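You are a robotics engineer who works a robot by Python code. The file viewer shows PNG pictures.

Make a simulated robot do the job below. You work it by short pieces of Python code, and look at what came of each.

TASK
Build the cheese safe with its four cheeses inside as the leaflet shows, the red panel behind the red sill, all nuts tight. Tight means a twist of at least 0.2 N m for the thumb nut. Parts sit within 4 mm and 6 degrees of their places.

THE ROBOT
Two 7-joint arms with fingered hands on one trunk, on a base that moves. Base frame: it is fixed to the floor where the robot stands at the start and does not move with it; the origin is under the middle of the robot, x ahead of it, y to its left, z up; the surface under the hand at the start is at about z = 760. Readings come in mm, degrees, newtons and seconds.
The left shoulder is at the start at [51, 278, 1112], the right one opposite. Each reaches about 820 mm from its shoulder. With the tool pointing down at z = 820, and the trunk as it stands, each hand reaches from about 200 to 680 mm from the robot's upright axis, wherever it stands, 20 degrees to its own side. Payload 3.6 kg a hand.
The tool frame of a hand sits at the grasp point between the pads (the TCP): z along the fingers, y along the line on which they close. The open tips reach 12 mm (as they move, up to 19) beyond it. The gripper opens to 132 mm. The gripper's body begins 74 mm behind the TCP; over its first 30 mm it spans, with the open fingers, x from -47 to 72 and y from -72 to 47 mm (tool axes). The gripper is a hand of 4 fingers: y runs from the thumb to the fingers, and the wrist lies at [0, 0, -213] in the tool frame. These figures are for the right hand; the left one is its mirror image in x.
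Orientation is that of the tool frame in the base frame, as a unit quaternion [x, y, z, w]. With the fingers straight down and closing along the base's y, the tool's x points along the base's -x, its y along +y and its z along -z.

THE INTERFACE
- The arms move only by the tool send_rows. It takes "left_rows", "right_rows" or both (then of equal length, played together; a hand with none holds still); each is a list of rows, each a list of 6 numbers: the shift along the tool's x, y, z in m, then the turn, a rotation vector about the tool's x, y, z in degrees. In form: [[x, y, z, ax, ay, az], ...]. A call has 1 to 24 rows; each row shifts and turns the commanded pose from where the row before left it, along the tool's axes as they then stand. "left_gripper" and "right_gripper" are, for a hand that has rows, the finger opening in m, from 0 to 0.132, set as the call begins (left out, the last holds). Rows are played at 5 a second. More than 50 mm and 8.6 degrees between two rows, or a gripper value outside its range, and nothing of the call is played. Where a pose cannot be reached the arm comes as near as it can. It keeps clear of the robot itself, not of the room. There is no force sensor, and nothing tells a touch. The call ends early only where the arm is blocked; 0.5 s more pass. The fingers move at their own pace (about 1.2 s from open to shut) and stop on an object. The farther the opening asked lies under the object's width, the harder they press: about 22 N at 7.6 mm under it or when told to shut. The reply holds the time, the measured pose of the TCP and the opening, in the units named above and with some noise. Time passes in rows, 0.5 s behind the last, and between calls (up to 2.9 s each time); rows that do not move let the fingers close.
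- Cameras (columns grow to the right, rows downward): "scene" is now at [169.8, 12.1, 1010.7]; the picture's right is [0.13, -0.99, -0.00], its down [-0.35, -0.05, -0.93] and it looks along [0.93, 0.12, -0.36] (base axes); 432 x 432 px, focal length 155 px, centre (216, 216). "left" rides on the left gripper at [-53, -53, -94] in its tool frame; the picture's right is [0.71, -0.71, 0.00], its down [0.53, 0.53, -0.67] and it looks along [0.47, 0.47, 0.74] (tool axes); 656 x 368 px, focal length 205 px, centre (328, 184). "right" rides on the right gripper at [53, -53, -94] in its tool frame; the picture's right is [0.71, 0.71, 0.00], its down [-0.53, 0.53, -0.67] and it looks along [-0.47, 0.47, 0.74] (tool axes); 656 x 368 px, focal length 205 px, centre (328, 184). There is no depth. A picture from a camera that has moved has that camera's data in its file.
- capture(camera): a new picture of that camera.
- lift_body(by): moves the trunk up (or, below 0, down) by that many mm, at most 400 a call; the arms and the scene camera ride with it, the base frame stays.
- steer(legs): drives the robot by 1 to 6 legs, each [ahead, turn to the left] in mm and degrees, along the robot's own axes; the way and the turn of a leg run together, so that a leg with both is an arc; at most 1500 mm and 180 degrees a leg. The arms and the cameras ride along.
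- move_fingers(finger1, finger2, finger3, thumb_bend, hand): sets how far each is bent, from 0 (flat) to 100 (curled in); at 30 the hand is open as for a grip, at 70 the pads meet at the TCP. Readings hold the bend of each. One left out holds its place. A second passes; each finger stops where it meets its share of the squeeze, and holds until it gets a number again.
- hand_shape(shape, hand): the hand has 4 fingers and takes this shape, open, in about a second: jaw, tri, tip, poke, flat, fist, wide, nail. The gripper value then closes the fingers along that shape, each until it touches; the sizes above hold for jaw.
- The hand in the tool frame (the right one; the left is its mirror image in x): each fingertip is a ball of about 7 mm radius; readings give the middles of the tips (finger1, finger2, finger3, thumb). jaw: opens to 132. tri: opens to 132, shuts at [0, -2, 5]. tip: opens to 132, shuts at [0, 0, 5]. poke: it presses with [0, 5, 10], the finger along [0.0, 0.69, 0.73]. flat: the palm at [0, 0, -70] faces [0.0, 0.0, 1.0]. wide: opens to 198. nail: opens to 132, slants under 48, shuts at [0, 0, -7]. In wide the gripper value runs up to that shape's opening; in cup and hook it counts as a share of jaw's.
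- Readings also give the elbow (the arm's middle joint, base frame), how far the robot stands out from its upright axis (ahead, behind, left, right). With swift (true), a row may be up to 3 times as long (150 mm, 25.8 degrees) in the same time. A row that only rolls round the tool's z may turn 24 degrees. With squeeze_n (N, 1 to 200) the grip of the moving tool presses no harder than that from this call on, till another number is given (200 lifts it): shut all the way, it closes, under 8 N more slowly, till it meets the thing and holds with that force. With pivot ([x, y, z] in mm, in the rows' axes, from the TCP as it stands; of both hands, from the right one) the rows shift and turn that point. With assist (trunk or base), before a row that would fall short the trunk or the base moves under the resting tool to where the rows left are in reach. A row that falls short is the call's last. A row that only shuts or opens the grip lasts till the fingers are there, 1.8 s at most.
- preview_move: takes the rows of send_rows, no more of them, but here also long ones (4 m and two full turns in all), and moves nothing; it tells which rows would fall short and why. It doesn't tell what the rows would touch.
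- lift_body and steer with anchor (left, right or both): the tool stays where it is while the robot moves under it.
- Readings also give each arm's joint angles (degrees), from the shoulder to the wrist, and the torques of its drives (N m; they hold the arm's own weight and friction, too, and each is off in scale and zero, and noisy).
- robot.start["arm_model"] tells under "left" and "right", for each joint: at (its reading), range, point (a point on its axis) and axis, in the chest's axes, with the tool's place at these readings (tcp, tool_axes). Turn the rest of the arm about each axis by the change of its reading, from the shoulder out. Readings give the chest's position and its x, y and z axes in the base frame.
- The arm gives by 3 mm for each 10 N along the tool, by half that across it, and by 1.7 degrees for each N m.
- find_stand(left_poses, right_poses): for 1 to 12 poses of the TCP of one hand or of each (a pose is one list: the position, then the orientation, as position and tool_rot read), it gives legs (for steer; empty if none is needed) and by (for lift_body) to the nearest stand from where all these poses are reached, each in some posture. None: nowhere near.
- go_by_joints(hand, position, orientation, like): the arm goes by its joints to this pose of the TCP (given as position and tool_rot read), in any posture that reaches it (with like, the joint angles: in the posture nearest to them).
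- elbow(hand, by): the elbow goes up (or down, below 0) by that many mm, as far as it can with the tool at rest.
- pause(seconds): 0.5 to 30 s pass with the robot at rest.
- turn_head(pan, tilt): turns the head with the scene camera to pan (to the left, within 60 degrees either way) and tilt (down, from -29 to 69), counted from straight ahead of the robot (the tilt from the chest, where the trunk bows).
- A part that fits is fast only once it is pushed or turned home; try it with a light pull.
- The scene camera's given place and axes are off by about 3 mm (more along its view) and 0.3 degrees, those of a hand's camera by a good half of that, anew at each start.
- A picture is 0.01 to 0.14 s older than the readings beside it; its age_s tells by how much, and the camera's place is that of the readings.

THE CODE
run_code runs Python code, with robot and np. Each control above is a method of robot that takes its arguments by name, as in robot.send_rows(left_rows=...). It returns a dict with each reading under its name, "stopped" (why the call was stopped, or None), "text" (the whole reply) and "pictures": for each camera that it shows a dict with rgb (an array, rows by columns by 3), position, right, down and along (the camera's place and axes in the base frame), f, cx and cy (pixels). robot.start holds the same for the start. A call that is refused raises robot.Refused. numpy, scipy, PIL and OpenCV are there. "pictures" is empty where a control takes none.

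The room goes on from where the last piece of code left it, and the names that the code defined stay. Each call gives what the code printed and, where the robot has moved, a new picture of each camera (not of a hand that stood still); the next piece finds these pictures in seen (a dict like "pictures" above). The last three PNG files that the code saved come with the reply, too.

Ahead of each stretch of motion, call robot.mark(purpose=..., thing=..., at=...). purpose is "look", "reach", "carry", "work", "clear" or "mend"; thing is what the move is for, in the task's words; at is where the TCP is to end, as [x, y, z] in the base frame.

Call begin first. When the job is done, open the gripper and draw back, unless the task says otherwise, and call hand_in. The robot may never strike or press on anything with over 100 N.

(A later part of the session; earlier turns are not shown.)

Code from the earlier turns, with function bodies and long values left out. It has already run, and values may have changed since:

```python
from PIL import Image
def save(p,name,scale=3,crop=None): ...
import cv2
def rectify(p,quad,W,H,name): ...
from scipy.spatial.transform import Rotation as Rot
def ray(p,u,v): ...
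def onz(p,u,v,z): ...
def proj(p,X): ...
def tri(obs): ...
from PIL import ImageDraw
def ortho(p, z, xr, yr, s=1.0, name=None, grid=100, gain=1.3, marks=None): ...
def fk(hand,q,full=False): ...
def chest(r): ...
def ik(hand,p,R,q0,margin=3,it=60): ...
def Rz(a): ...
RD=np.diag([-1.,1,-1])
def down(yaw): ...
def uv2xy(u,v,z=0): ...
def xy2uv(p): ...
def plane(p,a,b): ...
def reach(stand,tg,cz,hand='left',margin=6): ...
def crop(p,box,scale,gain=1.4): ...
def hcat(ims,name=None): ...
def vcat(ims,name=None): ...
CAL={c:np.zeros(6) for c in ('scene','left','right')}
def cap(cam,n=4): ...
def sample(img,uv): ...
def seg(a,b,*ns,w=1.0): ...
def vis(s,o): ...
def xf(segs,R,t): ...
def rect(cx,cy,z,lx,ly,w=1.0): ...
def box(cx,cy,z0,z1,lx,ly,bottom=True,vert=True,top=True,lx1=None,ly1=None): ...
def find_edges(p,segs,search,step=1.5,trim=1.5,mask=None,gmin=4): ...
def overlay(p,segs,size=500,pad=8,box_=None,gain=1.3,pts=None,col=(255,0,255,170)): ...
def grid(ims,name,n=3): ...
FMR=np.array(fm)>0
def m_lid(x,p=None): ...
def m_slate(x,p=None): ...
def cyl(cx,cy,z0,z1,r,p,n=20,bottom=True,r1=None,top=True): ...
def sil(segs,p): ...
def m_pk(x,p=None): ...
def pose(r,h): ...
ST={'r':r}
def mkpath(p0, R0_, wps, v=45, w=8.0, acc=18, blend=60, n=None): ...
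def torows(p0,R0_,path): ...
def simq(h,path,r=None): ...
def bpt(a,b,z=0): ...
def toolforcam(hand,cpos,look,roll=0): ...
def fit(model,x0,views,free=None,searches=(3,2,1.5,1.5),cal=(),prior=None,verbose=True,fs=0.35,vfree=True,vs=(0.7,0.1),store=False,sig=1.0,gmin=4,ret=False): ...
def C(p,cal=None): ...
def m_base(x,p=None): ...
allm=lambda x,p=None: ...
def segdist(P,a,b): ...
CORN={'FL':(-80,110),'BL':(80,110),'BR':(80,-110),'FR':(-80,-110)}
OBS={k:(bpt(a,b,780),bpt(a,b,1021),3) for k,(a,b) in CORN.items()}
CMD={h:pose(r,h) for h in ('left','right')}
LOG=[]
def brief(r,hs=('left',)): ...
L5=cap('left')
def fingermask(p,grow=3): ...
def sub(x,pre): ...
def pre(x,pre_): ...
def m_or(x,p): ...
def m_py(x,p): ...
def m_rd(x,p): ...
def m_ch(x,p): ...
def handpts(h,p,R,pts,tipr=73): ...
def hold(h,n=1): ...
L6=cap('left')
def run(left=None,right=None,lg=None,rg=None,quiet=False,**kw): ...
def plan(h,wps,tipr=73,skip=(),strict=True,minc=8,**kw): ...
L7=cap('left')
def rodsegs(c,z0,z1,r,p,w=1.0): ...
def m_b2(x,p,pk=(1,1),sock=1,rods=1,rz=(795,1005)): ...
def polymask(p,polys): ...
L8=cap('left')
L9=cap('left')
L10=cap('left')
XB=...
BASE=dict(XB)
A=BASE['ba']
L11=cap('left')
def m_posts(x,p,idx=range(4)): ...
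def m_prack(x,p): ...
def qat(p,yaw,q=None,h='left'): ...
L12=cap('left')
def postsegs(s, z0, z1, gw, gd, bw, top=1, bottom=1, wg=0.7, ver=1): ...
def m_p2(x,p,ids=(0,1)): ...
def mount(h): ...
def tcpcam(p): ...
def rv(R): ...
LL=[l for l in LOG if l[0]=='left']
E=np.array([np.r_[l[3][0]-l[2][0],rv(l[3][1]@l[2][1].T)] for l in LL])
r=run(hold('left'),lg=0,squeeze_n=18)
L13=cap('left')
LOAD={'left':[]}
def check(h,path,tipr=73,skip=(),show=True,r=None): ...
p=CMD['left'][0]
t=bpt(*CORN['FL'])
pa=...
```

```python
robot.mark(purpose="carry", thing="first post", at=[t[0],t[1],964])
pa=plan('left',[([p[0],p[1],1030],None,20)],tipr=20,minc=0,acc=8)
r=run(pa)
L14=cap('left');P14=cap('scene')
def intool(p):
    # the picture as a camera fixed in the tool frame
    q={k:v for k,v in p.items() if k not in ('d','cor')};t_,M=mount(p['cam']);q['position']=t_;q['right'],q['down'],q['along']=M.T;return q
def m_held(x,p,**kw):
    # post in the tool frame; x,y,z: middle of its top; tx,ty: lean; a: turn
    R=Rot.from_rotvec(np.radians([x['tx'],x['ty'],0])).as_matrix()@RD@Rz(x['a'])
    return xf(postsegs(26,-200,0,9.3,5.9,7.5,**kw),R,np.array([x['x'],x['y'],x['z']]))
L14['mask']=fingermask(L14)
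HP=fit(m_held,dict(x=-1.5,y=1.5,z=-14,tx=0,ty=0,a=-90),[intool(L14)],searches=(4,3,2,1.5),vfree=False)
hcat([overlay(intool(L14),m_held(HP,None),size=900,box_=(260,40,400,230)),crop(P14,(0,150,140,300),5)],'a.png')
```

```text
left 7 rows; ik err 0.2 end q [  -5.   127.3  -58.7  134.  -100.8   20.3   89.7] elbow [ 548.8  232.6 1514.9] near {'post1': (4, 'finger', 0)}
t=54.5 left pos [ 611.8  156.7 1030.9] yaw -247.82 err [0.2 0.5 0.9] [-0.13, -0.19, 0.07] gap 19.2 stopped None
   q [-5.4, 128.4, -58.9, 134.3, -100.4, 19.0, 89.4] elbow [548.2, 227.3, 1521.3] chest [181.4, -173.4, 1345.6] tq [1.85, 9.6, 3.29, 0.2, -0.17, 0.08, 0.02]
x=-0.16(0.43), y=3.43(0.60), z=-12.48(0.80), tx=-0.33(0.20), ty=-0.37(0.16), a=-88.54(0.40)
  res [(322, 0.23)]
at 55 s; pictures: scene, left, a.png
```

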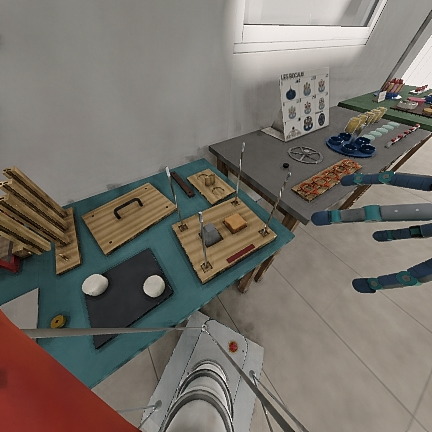

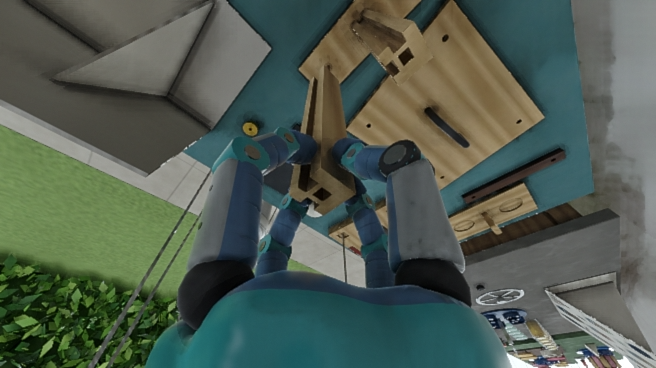

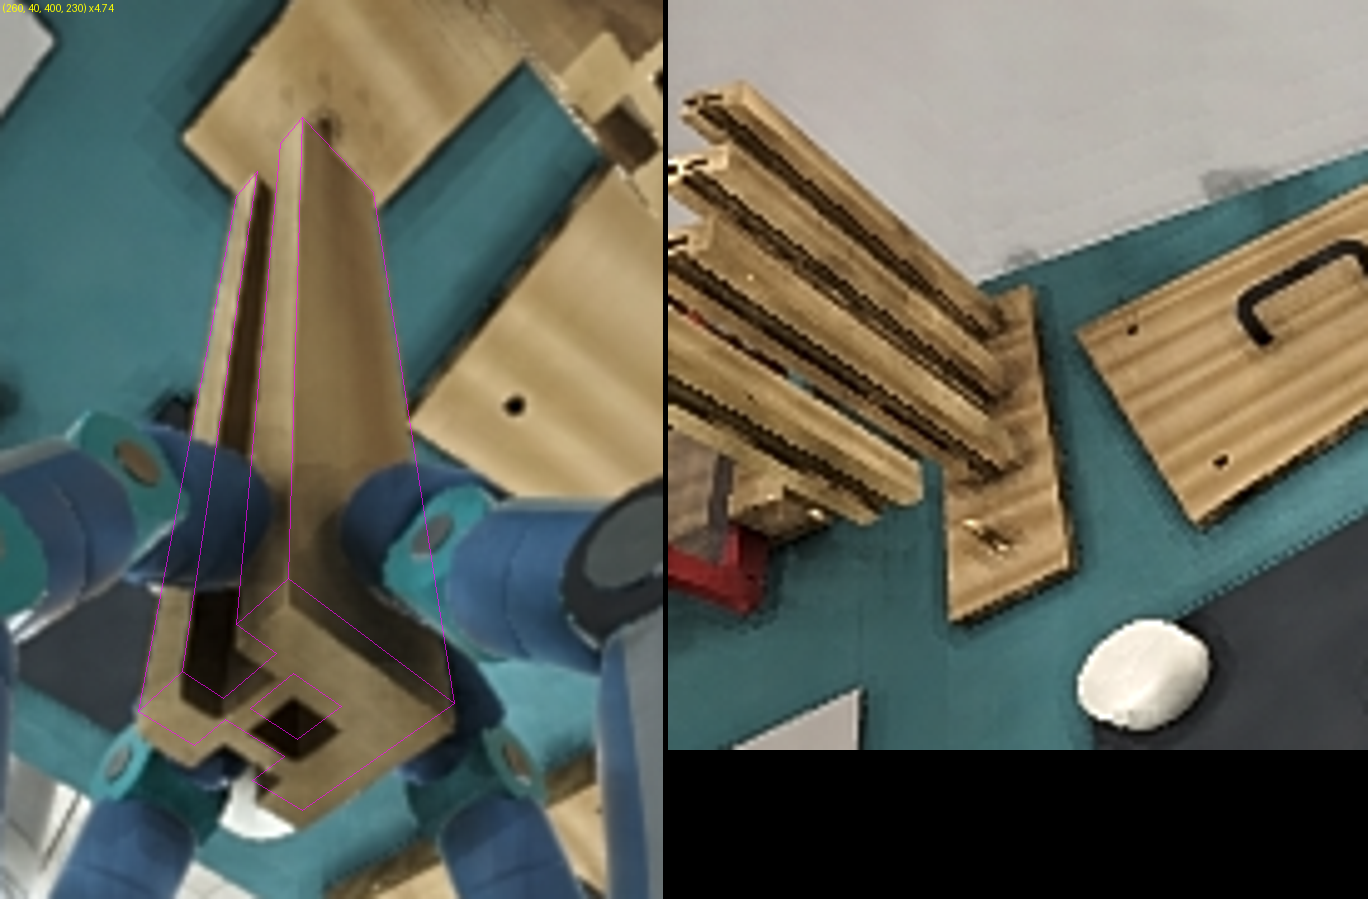

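```python
HP=fit(m_held,dict(x=-1,y=2,z=-17,tx=0,ty=0,a=-89),[intool(L14)],searches=(4,3,2,1.5),vfree=False)
def heldframe(x):
    return np.array([x['x'],x['y'],x['z']]),Rot.from_rotvec(np.radians([x['tx'],x['ty'],0])).as_matrix()@RD@Rz(x['a'])
def toolfor(x,pw,Rw):
    # tool pose that puts the held part's frame at (pw,Rw)
    t_,Rh=heldframe(x);R=Rw@Rh.T;return pw-R@t_,R
pt,Rt=toolfor(HP,np.r_[t[:2],1021+200+14],Rz(A+180))
print(pt,rv(Rt@down(A-90).T))
pa=plan('left',[([655,-10,1150],(down(50),-62),None,100),([570,-190,1240],(down(-35),-85),None,60),(pt,(Rt,-37))],tipr=20,w=8.55,acc=30,minc=5)
r=run(pa)
L15=cap('left');P15=cap('scene');R15=cap('right')
save(L15,'a.png',2.4)
hcat([crop(P15,(100,60,330,300),3.5),crop(R15,(240,0,470,300),3).rotate(180)],'b.png')
```

```text
x=0.18(0.24), y=3.85(0.27), z=-16.00(0.38), tx=-0.06(0.11), ty=-0.58(0.12), a=-88.73(0.31)
  res [(410, 0.2)]
[ 484.8 -253.9 1219. ] [ 0.5  0.2 -1.3]
left 24 rows; ik err 0.3 end q [ 71.2  36.6 -44.7 130.4 -83.3 114.4 -19.3] elbow [ 676.4  -74.9 1310.9] near {'post1': (39, 'load', 0), 'FL': (9, 'load', 23)}
t=60.6 left pos [ 484.6 -254.  1220. ] yaw -72.27 err [-0.2 -0.1  1. ] [-0.14, -0.09, 0.18] gap 19.4 stopped None
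   q [83.5, 46.3, -58.0, 131.5, -78.3, 98.7, -21.2] elbow [685.0, -53.5, 1387.0] chest [181.7, -173.7, 1345.9] tq [11.44, 3.31, 6.41, -0.12, -0.2, 0.03, 0.04]
at 61 s; pictures: scene, left, a.png, b.png
```

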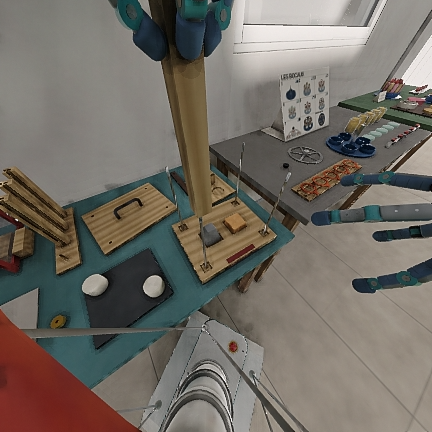

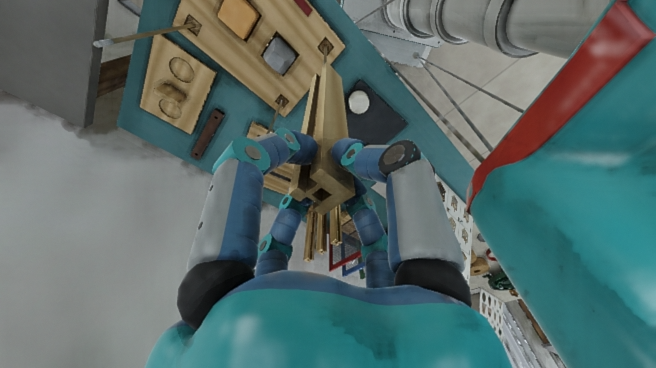

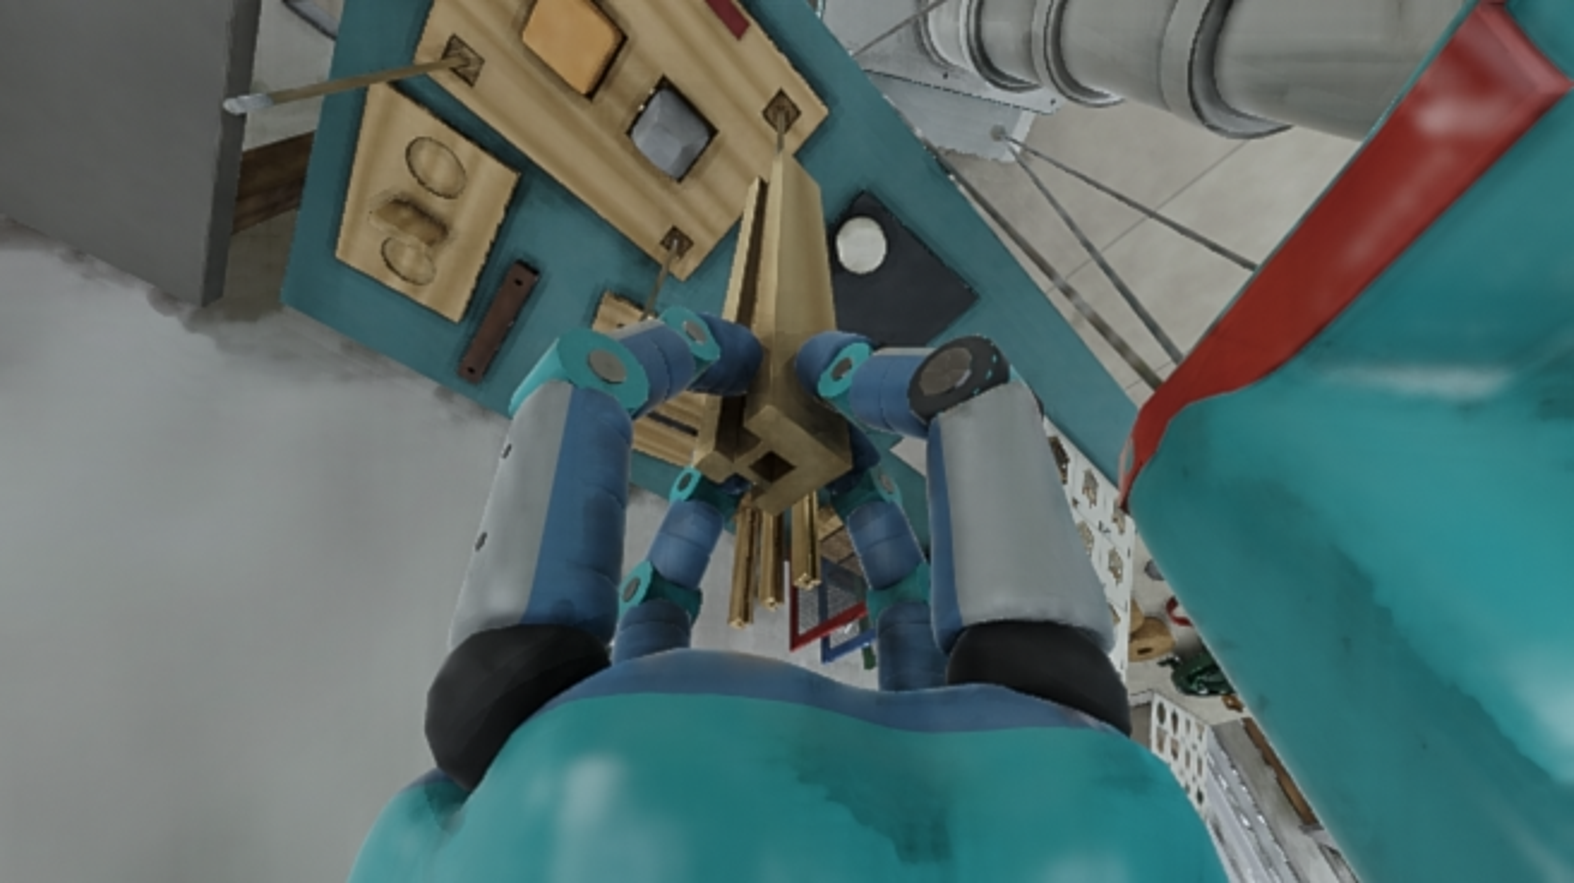

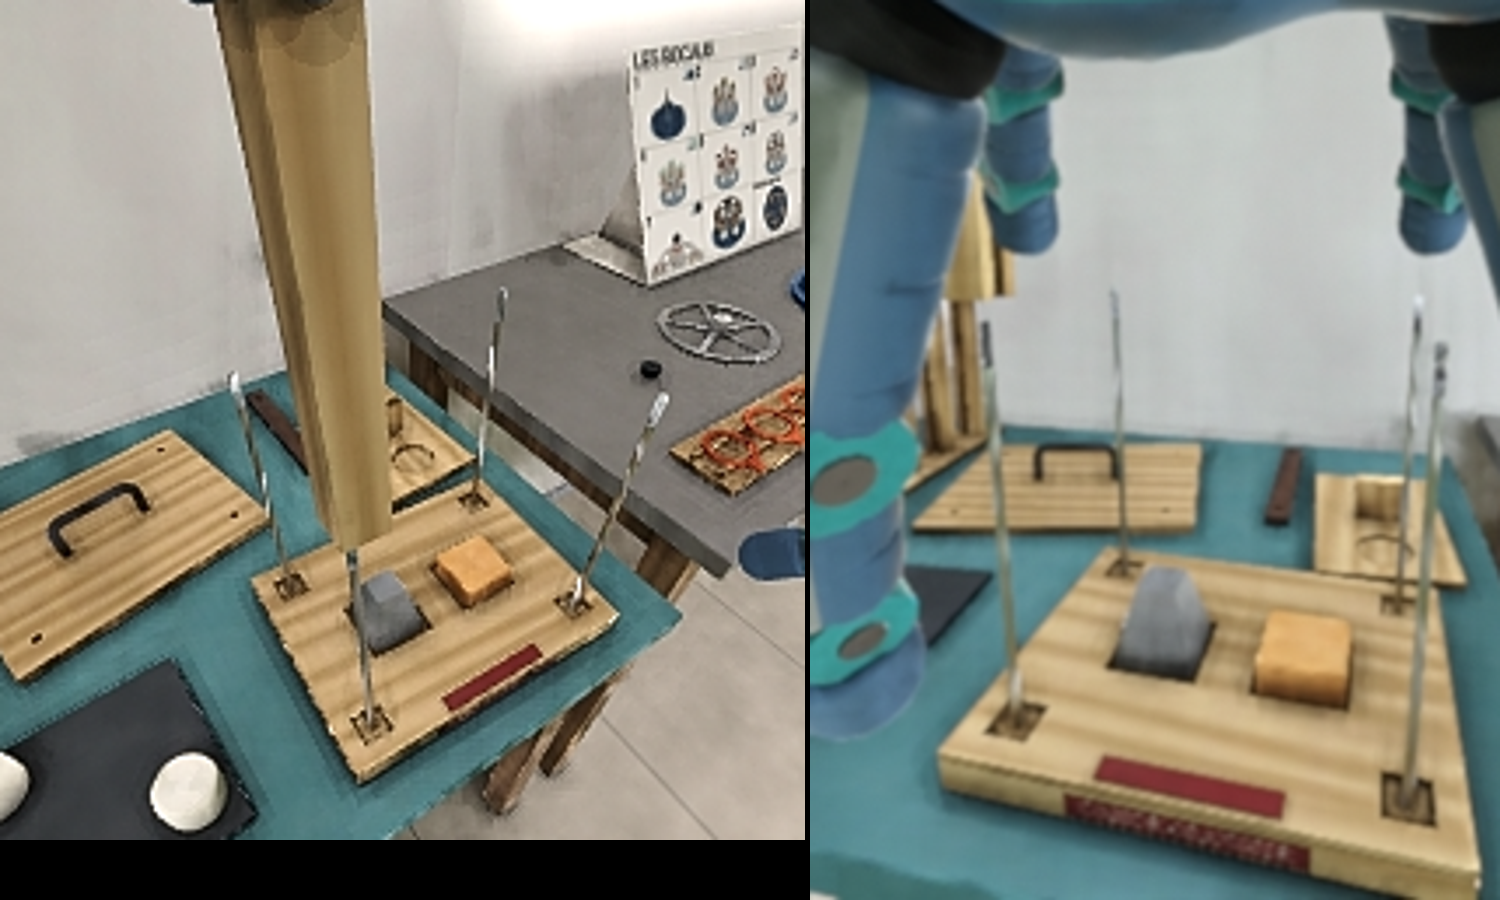

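```python
_fe=find_edges
def occluded(o,X,boxes,shr=0.7):
    hid=np.zeros(len(X),bool)
    for R,c,hs in boxes:
        a=R.T@(o-c);d=(X-o)@R;h=np.array(hs)-shr
        with np.errstate(divide='ignore',invalid='ignore'):
            t1=(-h-a)/d;t2=(h-a)/d
        tn=np.minimum(t1,t2).max(1);tf=np.maximum(t1,t2).min(1)
        hid|=(tn<tf)&(tn<1)&(tf>0)&(tn>0)&((1-tn)*np.linalg.norm(d,axis=1)>3)
    return hid
OCC=[]
def find_edges(p,segs,search,**kw):
    e=_fe(p,segs,search,**kw)
    if len(e) and OCC and not p.get('noocc'):
        A_=np.array([s[0] for s in segs]);B_=np.array([s[1] for s in segs]);i=e[:,0].astype(int)
        e=e[~occluded(C(p)['position'],A_[i]+(B_[i]-A_[i])*e[:,1:2],OCC)]
    return e
def intool(p):
    q={k:v for k,v in p.items() if k not in ('d','cor')};t_,M=mount(p['cam']);q['position']=t_;q['right'],q['down'],q['along']=M.T;q['noocc']=True;return q
def wframe(x): return np.array([x['x'],x['y'],x['z']]),Rot.from_rotvec(np.radians([x['tx'],x['ty'],0])).as_matrix()@Rz(x['a'])
def m_wpost(x,p=None,**kw):
    t_,R=wframe(x);return xf(postsegs(26,0,200,9.3,5.9,7.5,**kw),R,t_)
PLACED={}
def m_ref(p,done=None):
    x=BASE;s=m_base(x);R=Rz(x['ba']);t_=np.array([x['bx'],x['by'],0])
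    for k,(a,b) in CORN.items():
        c=bpt(a,b)
        if k not in PLACED:
            s+=xf(rect(a,b,x['bz'],27.3,27.3),R,t_)
            s+=rodsegs(c,800,992,2.6,p,w=float(np.linalg.norm(p['position']-np.r_[c[:2],950])<480))
        s+=rodsegs(c,998,1017,3.0,p,w=float(np.linalg.norm(p['position']-np.r_[c[:2],1010])<480))
    return s
def staticocc():
    R=Rz(BASE['ba']);return [(R,bpt(a,b,880),(13,13,100)) for k,(a,b) in CORN.items() if k in PLACED]+[(R,bpt(0,48,805),(22,22,28)),(R,bpt(0,-48,795),(27,27,13))]
def measpost(k,rot,HP,views,show=True):
    t_,Rh=heldframe(HP);pc,Rc=CMD['left'];Rw=Rc@Rh;pb=pc+Rc@t_+Rw@[0,0,-200];e=rv(Rw@Rz(-A-rot))
    x=dict(x=pb[0],y=pb[1],z=pb[2],tx=e[0],ty=e[1],a=A+rot+e[2])
    for v in views:v['vs']=(0.3,0.05) if v['cam']=='scene' else (1.2,0.12)
    for rep,se in enumerate([(4,3,2),(1.5,1.5)]):
        t2,R2=wframe(x);OCC[:]=staticocc()+[(R2,t2+R2@[0,0,100],(13,13,100))]
        x=fit(lambda x,p:m_wpost(x)+m_ref(p),x,views,searches=se,store=True,verbose=2*rep*show)
    c=bpt(*CORN[k]);t2,R2=wframe(x)
    print('foot off rod',np.round(t2[:2]-c[:2],2).tolist(),'top off',np.round((t2+R2@[0,0,200])[:2]-c[:2],2).tolist(),'z',round(x['z'],1),'turn',round(x['a']-A-rot,2),'| expected foot',np.round(pb[:2]-c[:2],2).tolist(),round(pb[2],1))
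    return x
L15['mask']=fingermask(L15);R15['mask']=FMR;P15['mask']=np.zeros((432,432),bool);P15['mask'][:64]=True
WP=measpost('FL',180,HP,[L15,P15,R15])
for vs_ in ([L15,P15],[P15,R15],[L15,R15]):measpost('FL',180,HP,vs_,show=False)
def showpost(k,WP,views,name='a.png'):
    c=bpt(*CORN[k]);ims=[]
    for v in views:
        u=proj(C(v),np.r_[c[:2],1021]);b=(int(u[0]-25),int(u[1]-30),int(u[0]+25),int(u[1]+30))
        if v['cam']=='left':b=(280,30,376,220)
        im=overlay(v,m_wpost(WP)+m_ref(v),size=650,box_=b);ims.append(im.rotate(180) if v['cam']=='right' else im)
    hcat(ims,name)
showpost('FL',WP,[L15,P15,R15])
```

```text
x=483.94(0.32), y=-255.68(0.24), z=1033.82(0.55), tx=-0.91(0.08), ty=1.46(0.10), a=198.00(0.24)
  res [(889, 0.16), (765, 0.16), (950, 0.17)]
   view 0 left [0.7, 0.25, -0.47, 0.19, 0.02, -0.03]
   view 1 scene [0.05, 0.03, -0.04, -0.0, 0.01, -0.0]
   view 2 right [-0.72, -0.5, -0.45, 0.01, -0.07, -0.04]
foot off rod [-4.5, -2.93] top off [0.58, 0.25] z 1033.8 turn -0.81 | expected foot [0.0, 0.0] 1035.0
foot off rod [-4.41, -2.96] top off [0.68, 0.24] z 1033.7 turn -0.78 | expected foot [0.0, 0.0] 1035.0
foot off rod [-5.85, -2.94] top off [2.88, 0.19] z 1035.0 turn -0.91 | expected foot [0.0, 0.0] 1035.0
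foot off rod [-4.61, -2.83] top off [0.22, 0.01] z 1034.1 turn -0.54 | expected foot [0.0, 0.0] 1035.0
at 61 s; pictures: a.png
```

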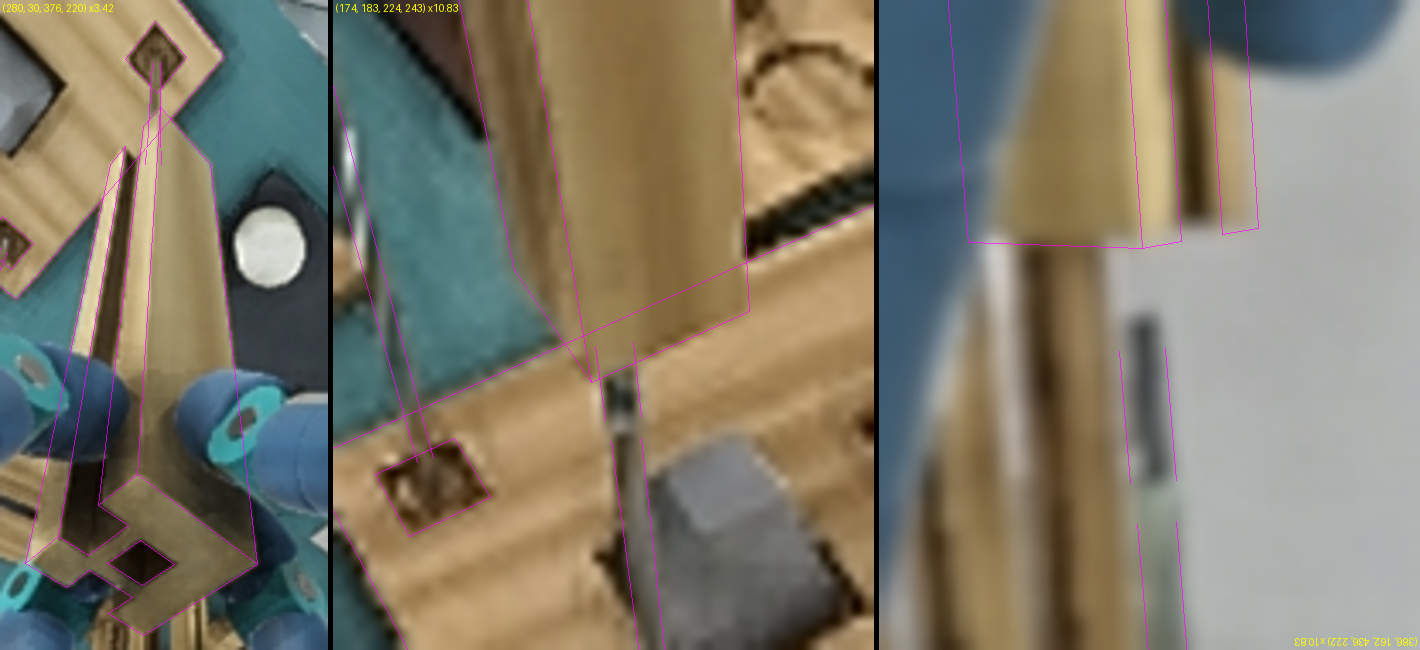

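```python
OCC[:]=[]
HP2=fit(m_held,HP,[intool(L15)],searches=(4,3,2,1.5),vfree=False)
b=(300,50,355,130)
hcat([crop(L14,b,9),crop(L15,b,9),overlay(intool(L15),m_held(HP2,None),size=720,box_=b)],'a.png')
print(ST['r']['left_fingertips'])
pp,RR=tcpcam(L15);print(pp-CMD['left'][0],rv(RR@CMD['left'][1].T))
```

```text
x=0.25(0.24), y=4.41(0.28), z=-15.71(0.39), tx=1.52(0.11), ty=-0.69(0.11), a=-89.50(0.32)
  res [(419, 0.2)]
[[-16.8, 0.2, 3.5], [-1.0, 14.0, 3.8], [16.2, 0.5, 5.0], [0.0, -12.9, 3.6]]
[-0.2 -0.3 -0.7] [-0.2 -0.1  0.2]
at 61 s; pictures: a.png
```

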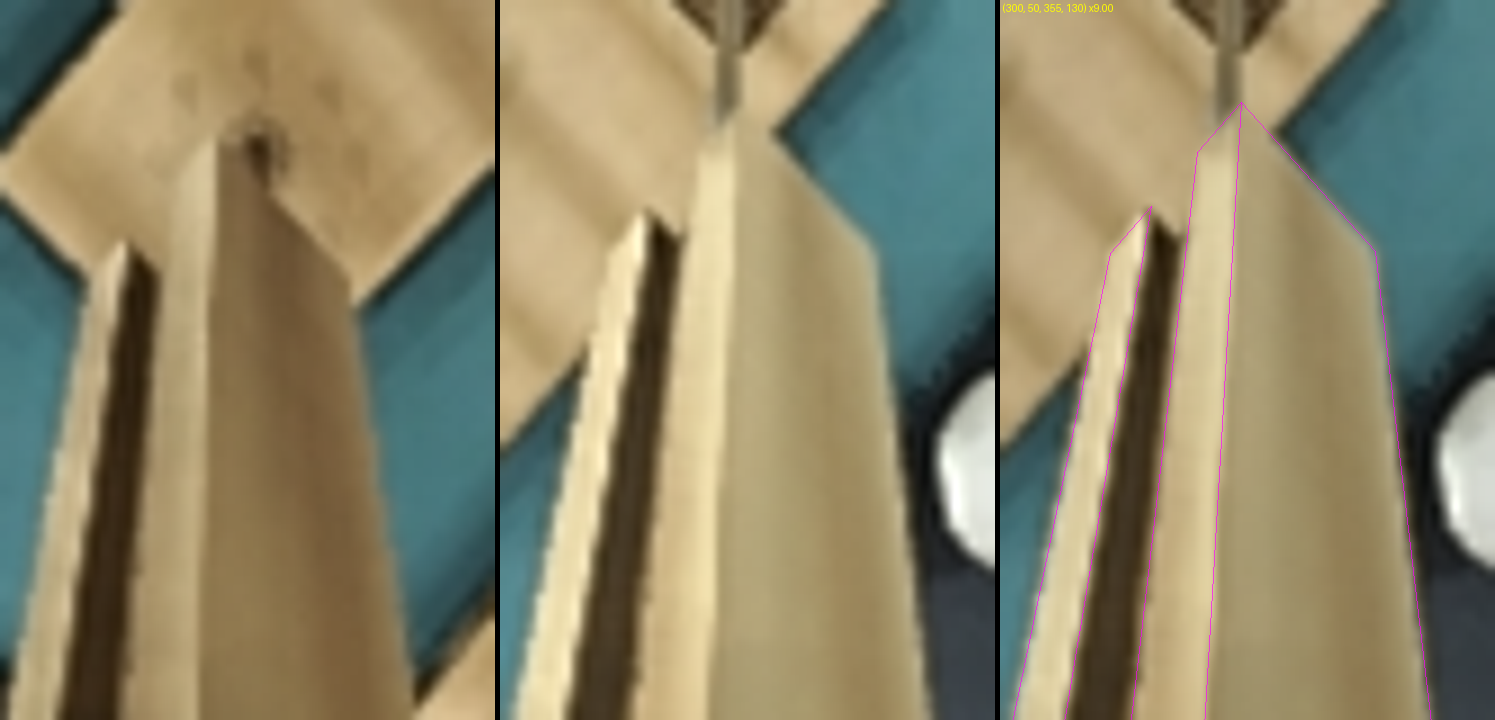

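```python
r=robot.pause(seconds=1.0);ST['r']=r;print(r['left_fingertips'],r['left_bend'],r['left_finger_gap'])
L16=cap('left');L16['mask']=fingermask(L16)
HP3=fit(m_held,HP2,[intool(L16)],searches=(4,3,2,1.5),vfree=False)
b=(270,50,385,230)
hcat([crop(L14,b,4.5),crop(L15,b,4.5),crop(L16,b,4.5)],'a.png')
```

```text
[[-16.8, 0.2, 3.5], [-1.0, 14.0, 3.8], [16.2, 0.5, 5.0], [0.0, -12.9, 3.6]] [65.0, 66.0, 65.0, 65.0] 19.4
x=0.25(0.24), y=4.42(0.26), z=-15.71(0.37), tx=1.52(0.11), ty=-0.68(0.10), a=-89.47(0.32)
  res [(427, 0.18)]
at 62 s; pictures: scene, a.png
```

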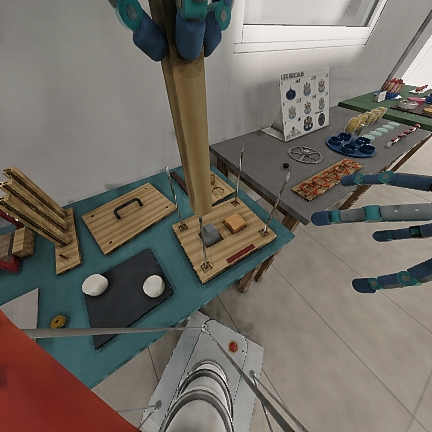

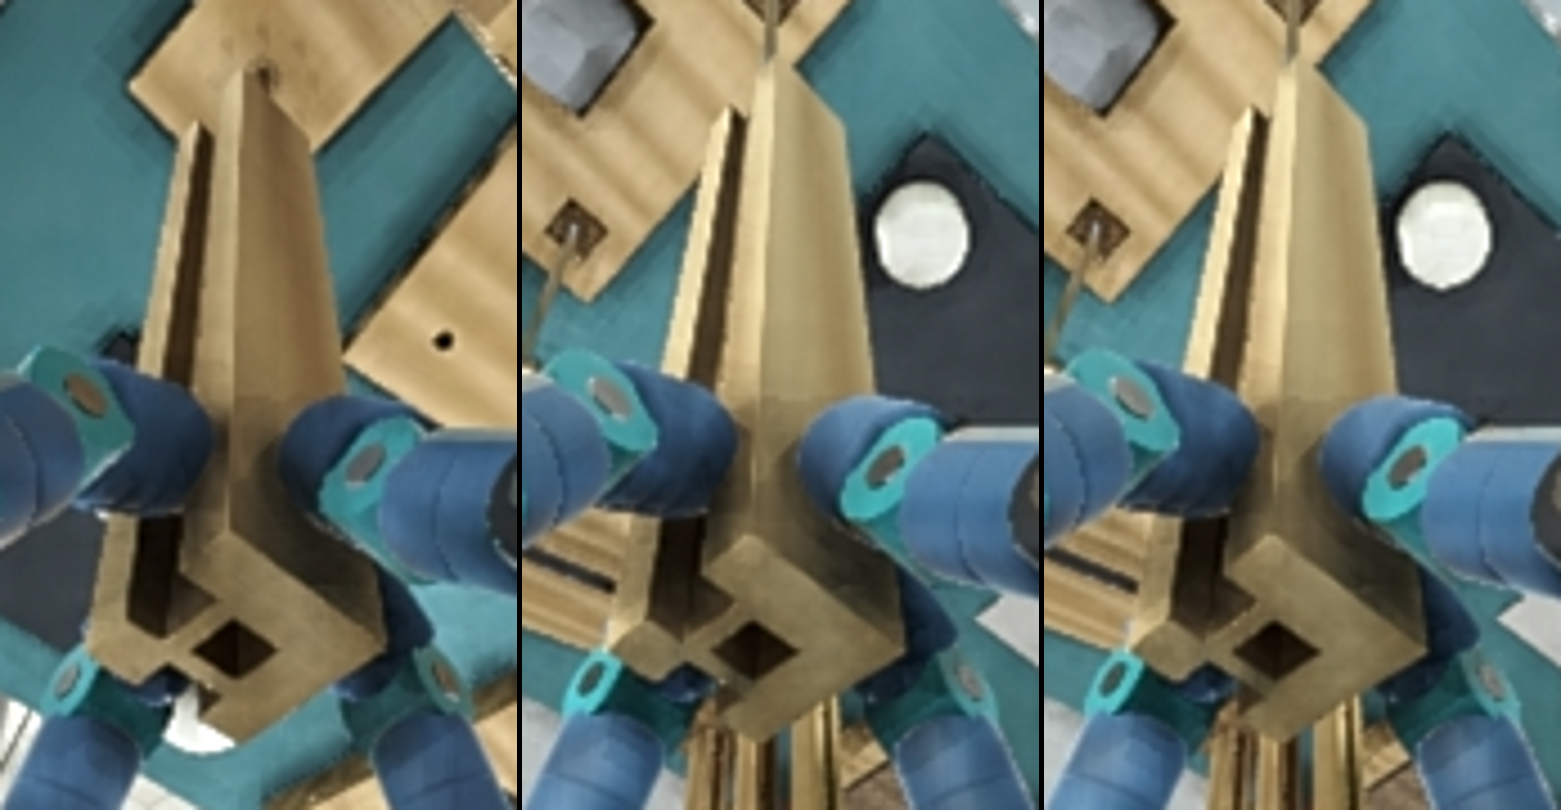

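```python
def correct(WP,pw,Rw,h='left'):
    t2,R2=wframe(WP);dR=Rw@R2.T;pc,Rc=CMD[h]
    return pw+dR@(pc-t2),dR@Rc
c=bpt(*CORN['FL'])
pt,Rt=correct(WP,np.r_[c[:2],1027],Rz(A+180))
pa=plan('left',[(pt,Rt)],tipr=20,v=10,acc=5,w=2,skip=('FL',))
r=run(pa)
def views3():
    L=cap('left');P=cap('scene');R=cap('right');L['mask']=fingermask(L);R['mask']=FMR;P['mask']=fingermask_s(P);return [L,P,R]
def fingermask_s(p):
    hsv=cv2.cvtColor(np.asarray(p['rgb'],np.float32)/255,cv2.COLOR_RGB2HSV)
    m=((hsv[...,0]>200)&(hsv[...,0]<235)&(hsv[...,1]>0.35)).astype(np.uint8)
    return cv2.dilate(cv2.morphologyEx(m,cv2.MORPH_OPEN,np.ones((2,2),np.uint8)),np.ones((7,7),np.uint8))>0
def inhand(HP,L):
    return fit(m_held,HP,[intool(L)],searches=(4,3,2,1.5),vfree=False)
V3=views3();HP=inhand(HP3,V3[0]);WP=measpost('FL',180,HP,V3)
for vs_ in ([0,1],[1,2],[0,2]):measpost('FL',180,HP,[V3[i] for i in vs_],show=False)
showpost('FL',WP,V3)
```

```text
left 3 rows; ik err 0.1 end q [ 83.5  44.9 -59.9 131.  -80.   99.2 -20.1] elbow [ 685.3  -59.6 1383.3] near {}
t=62.7 left pos [ 485.9 -254.9 1213.2] yaw -71.37 err [ 1.3 -0.9  1.1] [-0.23, 0.17, 0.28] gap 19.5 stopped None
   q [83.7, 45.3, -59.4, 131.2, -79.4, 99.2, -19.9] elbow [685.2, -57.8, 1384.1] chest [181.6, -173.7, 1345.9] tq [12.0, 2.96, 6.58, 0.02, -0.2, 0.04, 0.01]
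x=0.34(0.27), y=4.63(0.31), z=-15.58(0.43), tx=1.41(0.13), ty=-0.70(0.12), a=-89.47(0.31)
  res [(409, 0.19)]
x=489.17(0.30), y=-253.81(0.23), z=1027.70(0.28), tx=-0.09(0.08), ty=0.17(0.10), a=198.85(0.23)
  res [(882, 0.17), (818, 0.18), (962, 0.18)]
   view 0 left [0.66, -0.03, -0.39, 0.13, 0.12, -0.01]
   view 1 scene [0.04, 0.08, -0.07, -0.0, 0.02, -0.0]
   view 2 right [-0.73, -0.42, -0.48, 0.02, -0.07, -0.04]
foot off rod [0.74, -1.05] top off [1.32, -0.75] z 1027.7 turn 0.04 | expected foot [0.4, 1.35] 1027.9
foot off rod [0.82, -1.09] top off [1.42, -0.76] z 1027.7 turn 0.05 | expected foot [0.4, 1.35] 1027.9
foot off rod [0.38, -1.18] top off [2.61, -0.87] z 1027.7 turn -0.16 | expected foot [0.4, 1.35] 1027.9
foot off rod [0.71, -0.63] top off [1.03, -0.59] z 1027.8 turn 0.29 | expected foot [0.4, 1.35] 1027.9
at 63 s; pictures: scene, left, a.png
```

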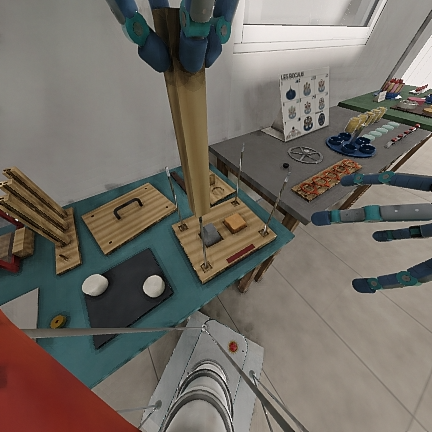

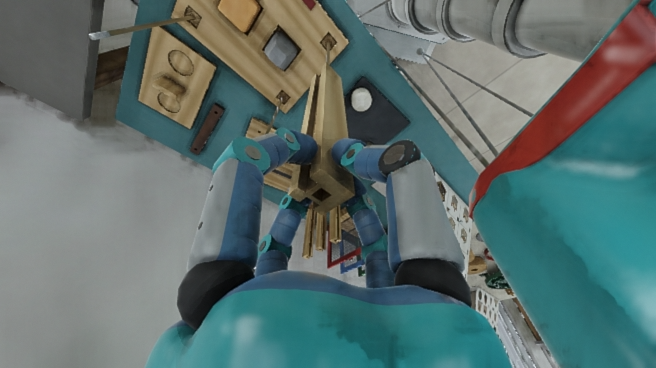

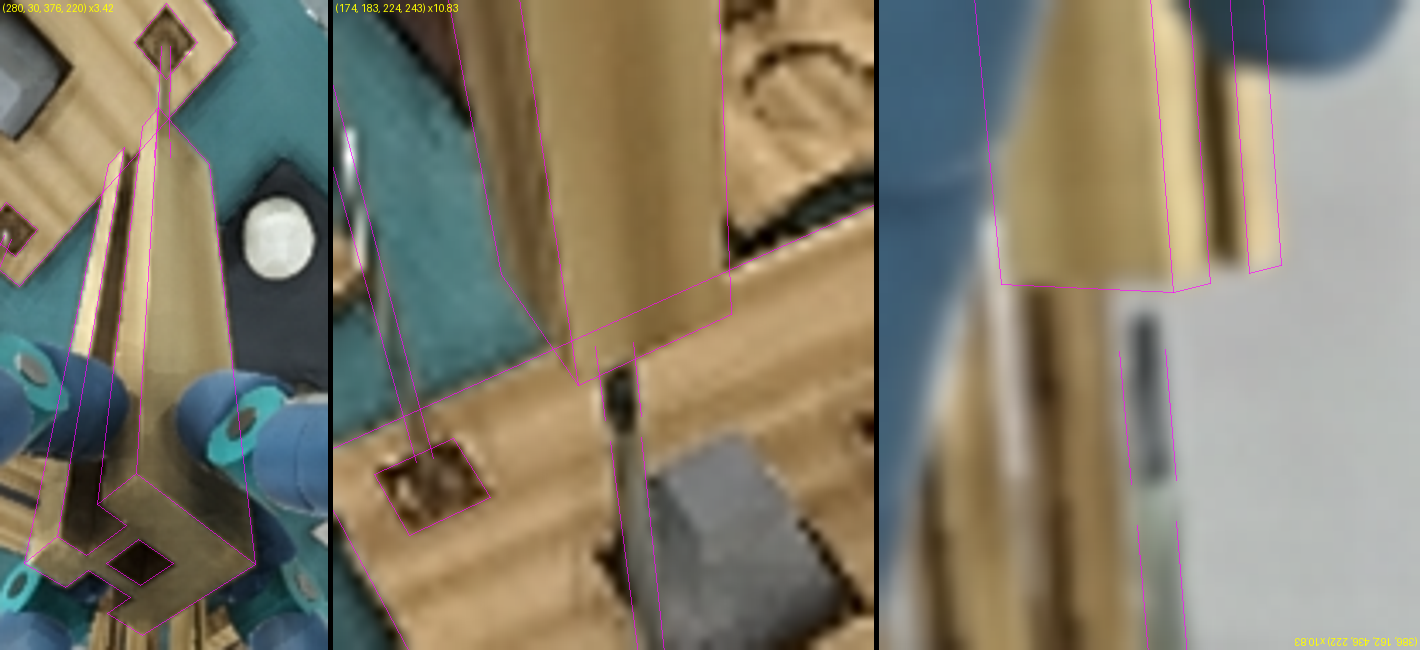

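```python
import matplotlib
matplotlib.use('Agg')
import matplotlib.pyplot as plt
def sideview(p,c,z0,z1,half=25,s=8,gain=1.3):
    pc=C(p);d=np.r_[c[:2]-pc['position'][:2],0];d/=np.linalg.norm(d);rt=np.array([d[1],-d[0],0])
    xs=(np.arange(int(2*half*s))+.5)/s-half;zs=z1-(np.arange(int((z1-z0)*s))+.5)/s
    X=np.r_[c[:2],0]+xs[None,:,None]*rt+zs[:,None,None]*np.array([0,0,1.])
    uv=proj(pc,X)-.5
    o=cv2.remap(np.asarray(p['rgb'],np.float32),uv[...,0].astype(np.float32),uv[...,1].astype(np.float32),cv2.INTER_CUBIC)
    return o,xs,zs,rt,d
def sideplot(views,c,WP,name='a.png',zr=(965,1075)):
    fig,ax=plt.subplots(2,len(views),figsize=(14,12),gridspec_kw={'height_ratios':[2,1]})
    for j,p in enumerate(views):
        o,xs,zs,rt,d=sideview(p,c,*zr)
        ax[0,j].imshow(np.clip(o*1.3/255,0,1),extent=(xs[0],xs[-1],zs[-1],zs[0]),aspect='auto');ax[0,j].axvline(0,c='r',lw=.5)
        g=o.mean(2);zb=WP['z']
        ax[1,j].plot(xs,g[(zs>zb+14)&(zs<zb+30)].mean(0),label='post');ax[1,j].plot(xs,g[(zs>1000)&(zs<1012)].mean(0),label='thread');ax[1,j].plot(xs,g[(zs>970)&(zs<992)].mean(0),label='shank')
        R2=Rz(WP['a']);D=np.linalg.norm(C(p)['position'][:2]-c[:2])
        for a,b in ((13,13),(13,-13),(-13,13),(-13,-13),(-13,4.65),(-13,-4.65),(4.65,13),(-4.65,13)):
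            q=R2@[a,b,0];u=(q@rt)*D/(D+q@d)
            ax[1,j].axvline(u,c='k' if abs(a)==abs(b) else 'g',lw=.6)
        ax[1,j].set_xticks(np.arange(-24,25,2));ax[1,j].legend();ax[0,j].set_title(f"{p['cam']} right={np.round(rt[:2],2)}")
    plt.tight_layout();plt.savefig(name,dpi=100);plt.close()
sideplot(V3[1:],c,WP)
```

```text
Traceback (most recent call last):
  File "code45", line 1, in <module>
    import matplotlib
ModuleNotFoundError: No module named 'matplotlib'
at 63 s; pictures: none, as the robot has not moved
```

```python
def sideview(p,c,z0,z1,half=25,s=8,gain=1.3):
    pc=C(p);d=np.r_[c[:2]-pc['position'][:2],0];d/=np.linalg.norm(d);rt=np.array([d[1],-d[0],0])
    xs=(np.arange(int(2*half*s))+.5)/s-half;zs=z1-(np.arange(int((z1-z0)*s))+.5)/s
    X=np.r_[c[:2],0]+xs[None,:,None]*rt+zs[:,None,None]*np.array([0,0,1.])
    uv=proj(pc,X)-.5
    o=cv2.remap(np.asarray(p['rgb'],np.float32),uv[...,0].astype(np.float32),uv[...,1].astype(np.float32),cv2.INTER_CUBIC)
    return o,xs,zs,rt,d
def sideplot(views,c,WP,name='a.png',zr=(965,1075)):
    cols=[];s=15
    for j,p in enumerate(views):
        o,xs,zs,rt,d=sideview(p,c,*zr,s=s)
        im=Image.fromarray(np.clip(o*1.3,0,255).astype(np.uint8)).resize((50*s,550));pl=Image.new('RGB',(50*s,400),(255,255,255));dr=ImageDraw.Draw(pl);di=ImageDraw.Draw(im,'RGBA')
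        g=o.mean(2);zb=WP['z'];X=lambda u:(u+25)*s
        for u in range(-24,25,2):dr.line([(X(u),390),(X(u),400)],fill=0);dr.text((X(u)-5,378),str(u),fill=0)
        R2=Rz(WP['a']);D=np.linalg.norm(C(p)['position'][:2]-c[:2])
        for a,b in ((13,13),(13,-13),(-13,13),(-13,-13),(-13,4.65),(-13,-4.65),(4.65,13),(-4.65,13)):
            q=R2@[a,b,0];u=(q@rt)*D/(D+q@d)
            dr.line([(X(u),0),(X(u),375)],fill=(0,0,0) if abs(a)==abs(b) else (0,200,0));di.line([(X(u),0),(X(u),40)],fill=(255,0,255,255))
        dr.line([(X(0),0),(X(0),375)],fill=(255,0,255));di.line([(X(0),0),(X(0),550)],fill=(255,0,0,90))
        for (za,zb_),col in (((zb+12,zb+26),(255,0,0)),((1000,1011),(0,0,255)),((970,992),(255,150,0))):
            pr_=g[(zs>za)&(zs<zb_)].mean(0);dr.line([(X(u),375-1.8*v) for u,v in zip(xs,pr_)],fill=col,width=2)
        di.text((2,60),f"{p['cam']} right={np.round(rt[:2],2).tolist()}",fill=(255,255,0,255));cols.append(vcat([im,pl]))
    hcat(cols,name)
sideplot(V3[1:],c,WP)
```

```text
at 63 s; pictures: a.png
```

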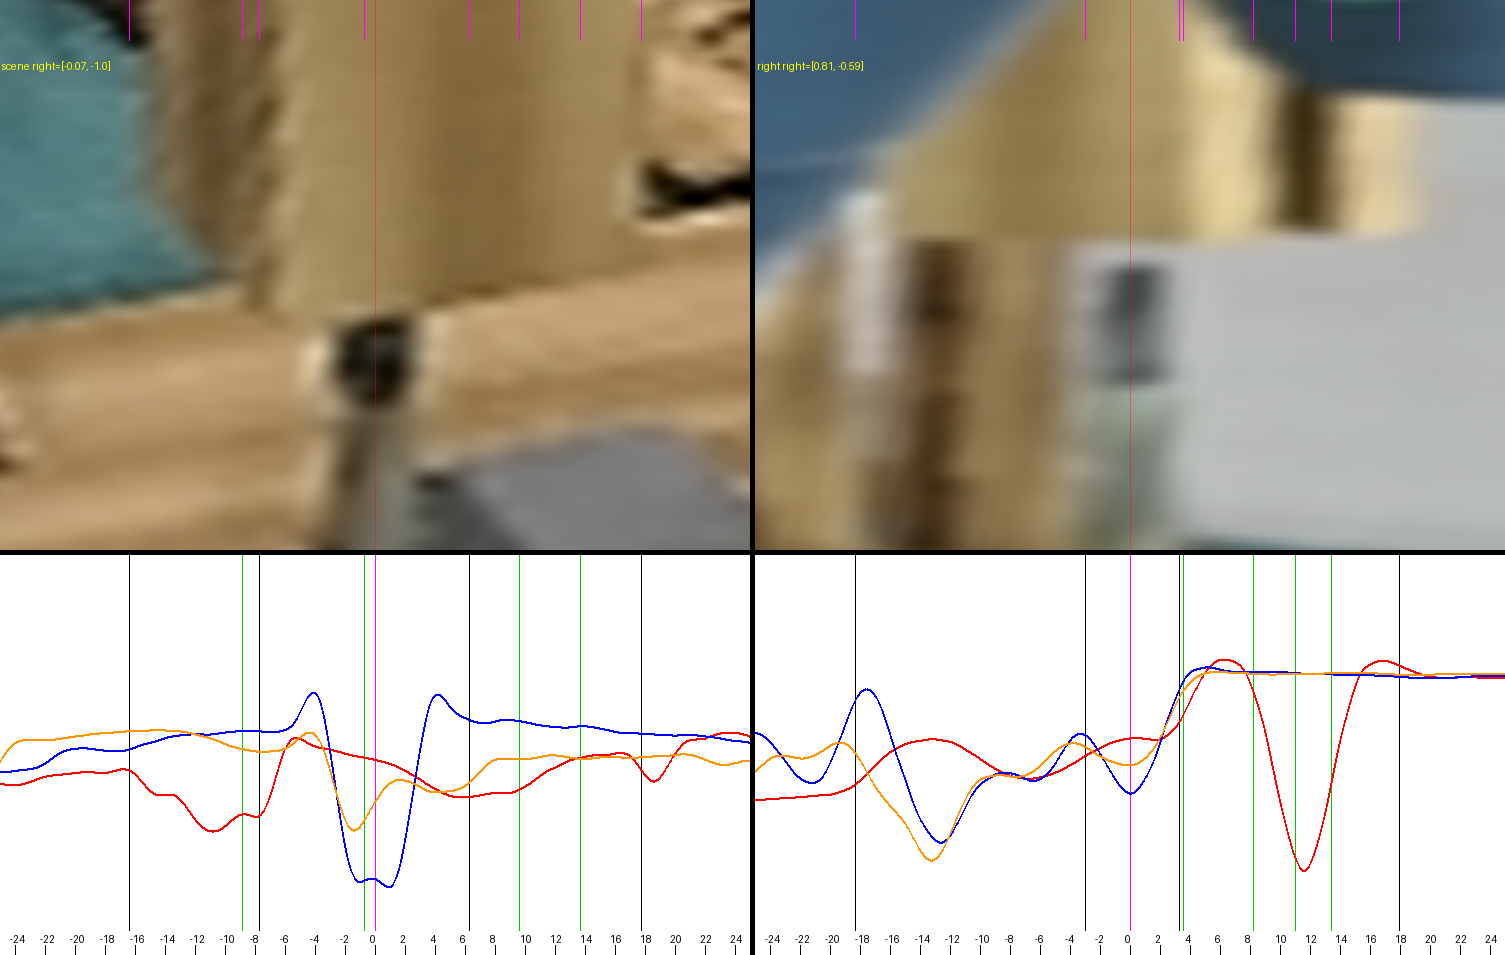

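```python
p=CMD['left'][0];q_=p+[-0.45,0.95,0]
pa=plan('left',[(q_+[0,0,-2],None,2,0),(q_+[0,0,-22],None,5)],tipr=20,v=10,acc=3,skip=('FL',))
r=run(pa)
V3=views3();HPb=inhand(HP,V3[0]);WP=measpost('FL',180,HPb,V3)
showpost('FL',WP,V3)
```

```text
left 7 rows; ik err 0.0 end q [ 81.1  44.4 -62.2 131.9 -83.7  98.  -19.9] elbow [ 686.   -58.4 1369.1] near {}
t=64.6 left pos [ 484.5 -253.2 1189.7] yaw -71.37 err [ 0.4 -0.1 -0.4] [-0.14, 0.1, 0.28] gap 19.5 stopped None
   q [81.2, 44.9, -61.7, 132.2, -83.3, 98.0, -19.8] elbow [684.6, -59.1, 1371.6] chest [181.7, -173.7, 1345.9] tq [11.84, 2.74, 6.44, 0.37, -0.2, 0.02, 0.03]
x=0.27(0.30), y=4.86(0.38), z=-15.49(0.48), tx=1.89(0.14), ty=-0.54(0.12), a=-89.28(0.32)
  res [(422, 0.22)]
x=487.34(0.29), y=-252.25(0.26), z=1005.52(0.28), tx=0.04(0.09), ty=0.65(0.11), a=199.09(0.26)
  res [(926, 0.18), (746, 0.18), (1000, 0.18)]
   view 0 left [1.32, 0.74, -1.33, 0.15, -0.01, -0.02]
   view 1 scene [0.03, 0.06, 0.03, -0.0, 0.01, -0.01]
   view 2 right [-0.68, -0.44, -0.41, 0.02, -0.07, -0.03]
foot off rod [-1.1, 0.5] top off [1.18, 0.37] z 1005.5 turn 0.28 | expected foot [-1.58, 2.31] 1005.8
at 65 s; pictures: scene, left, a.png
```

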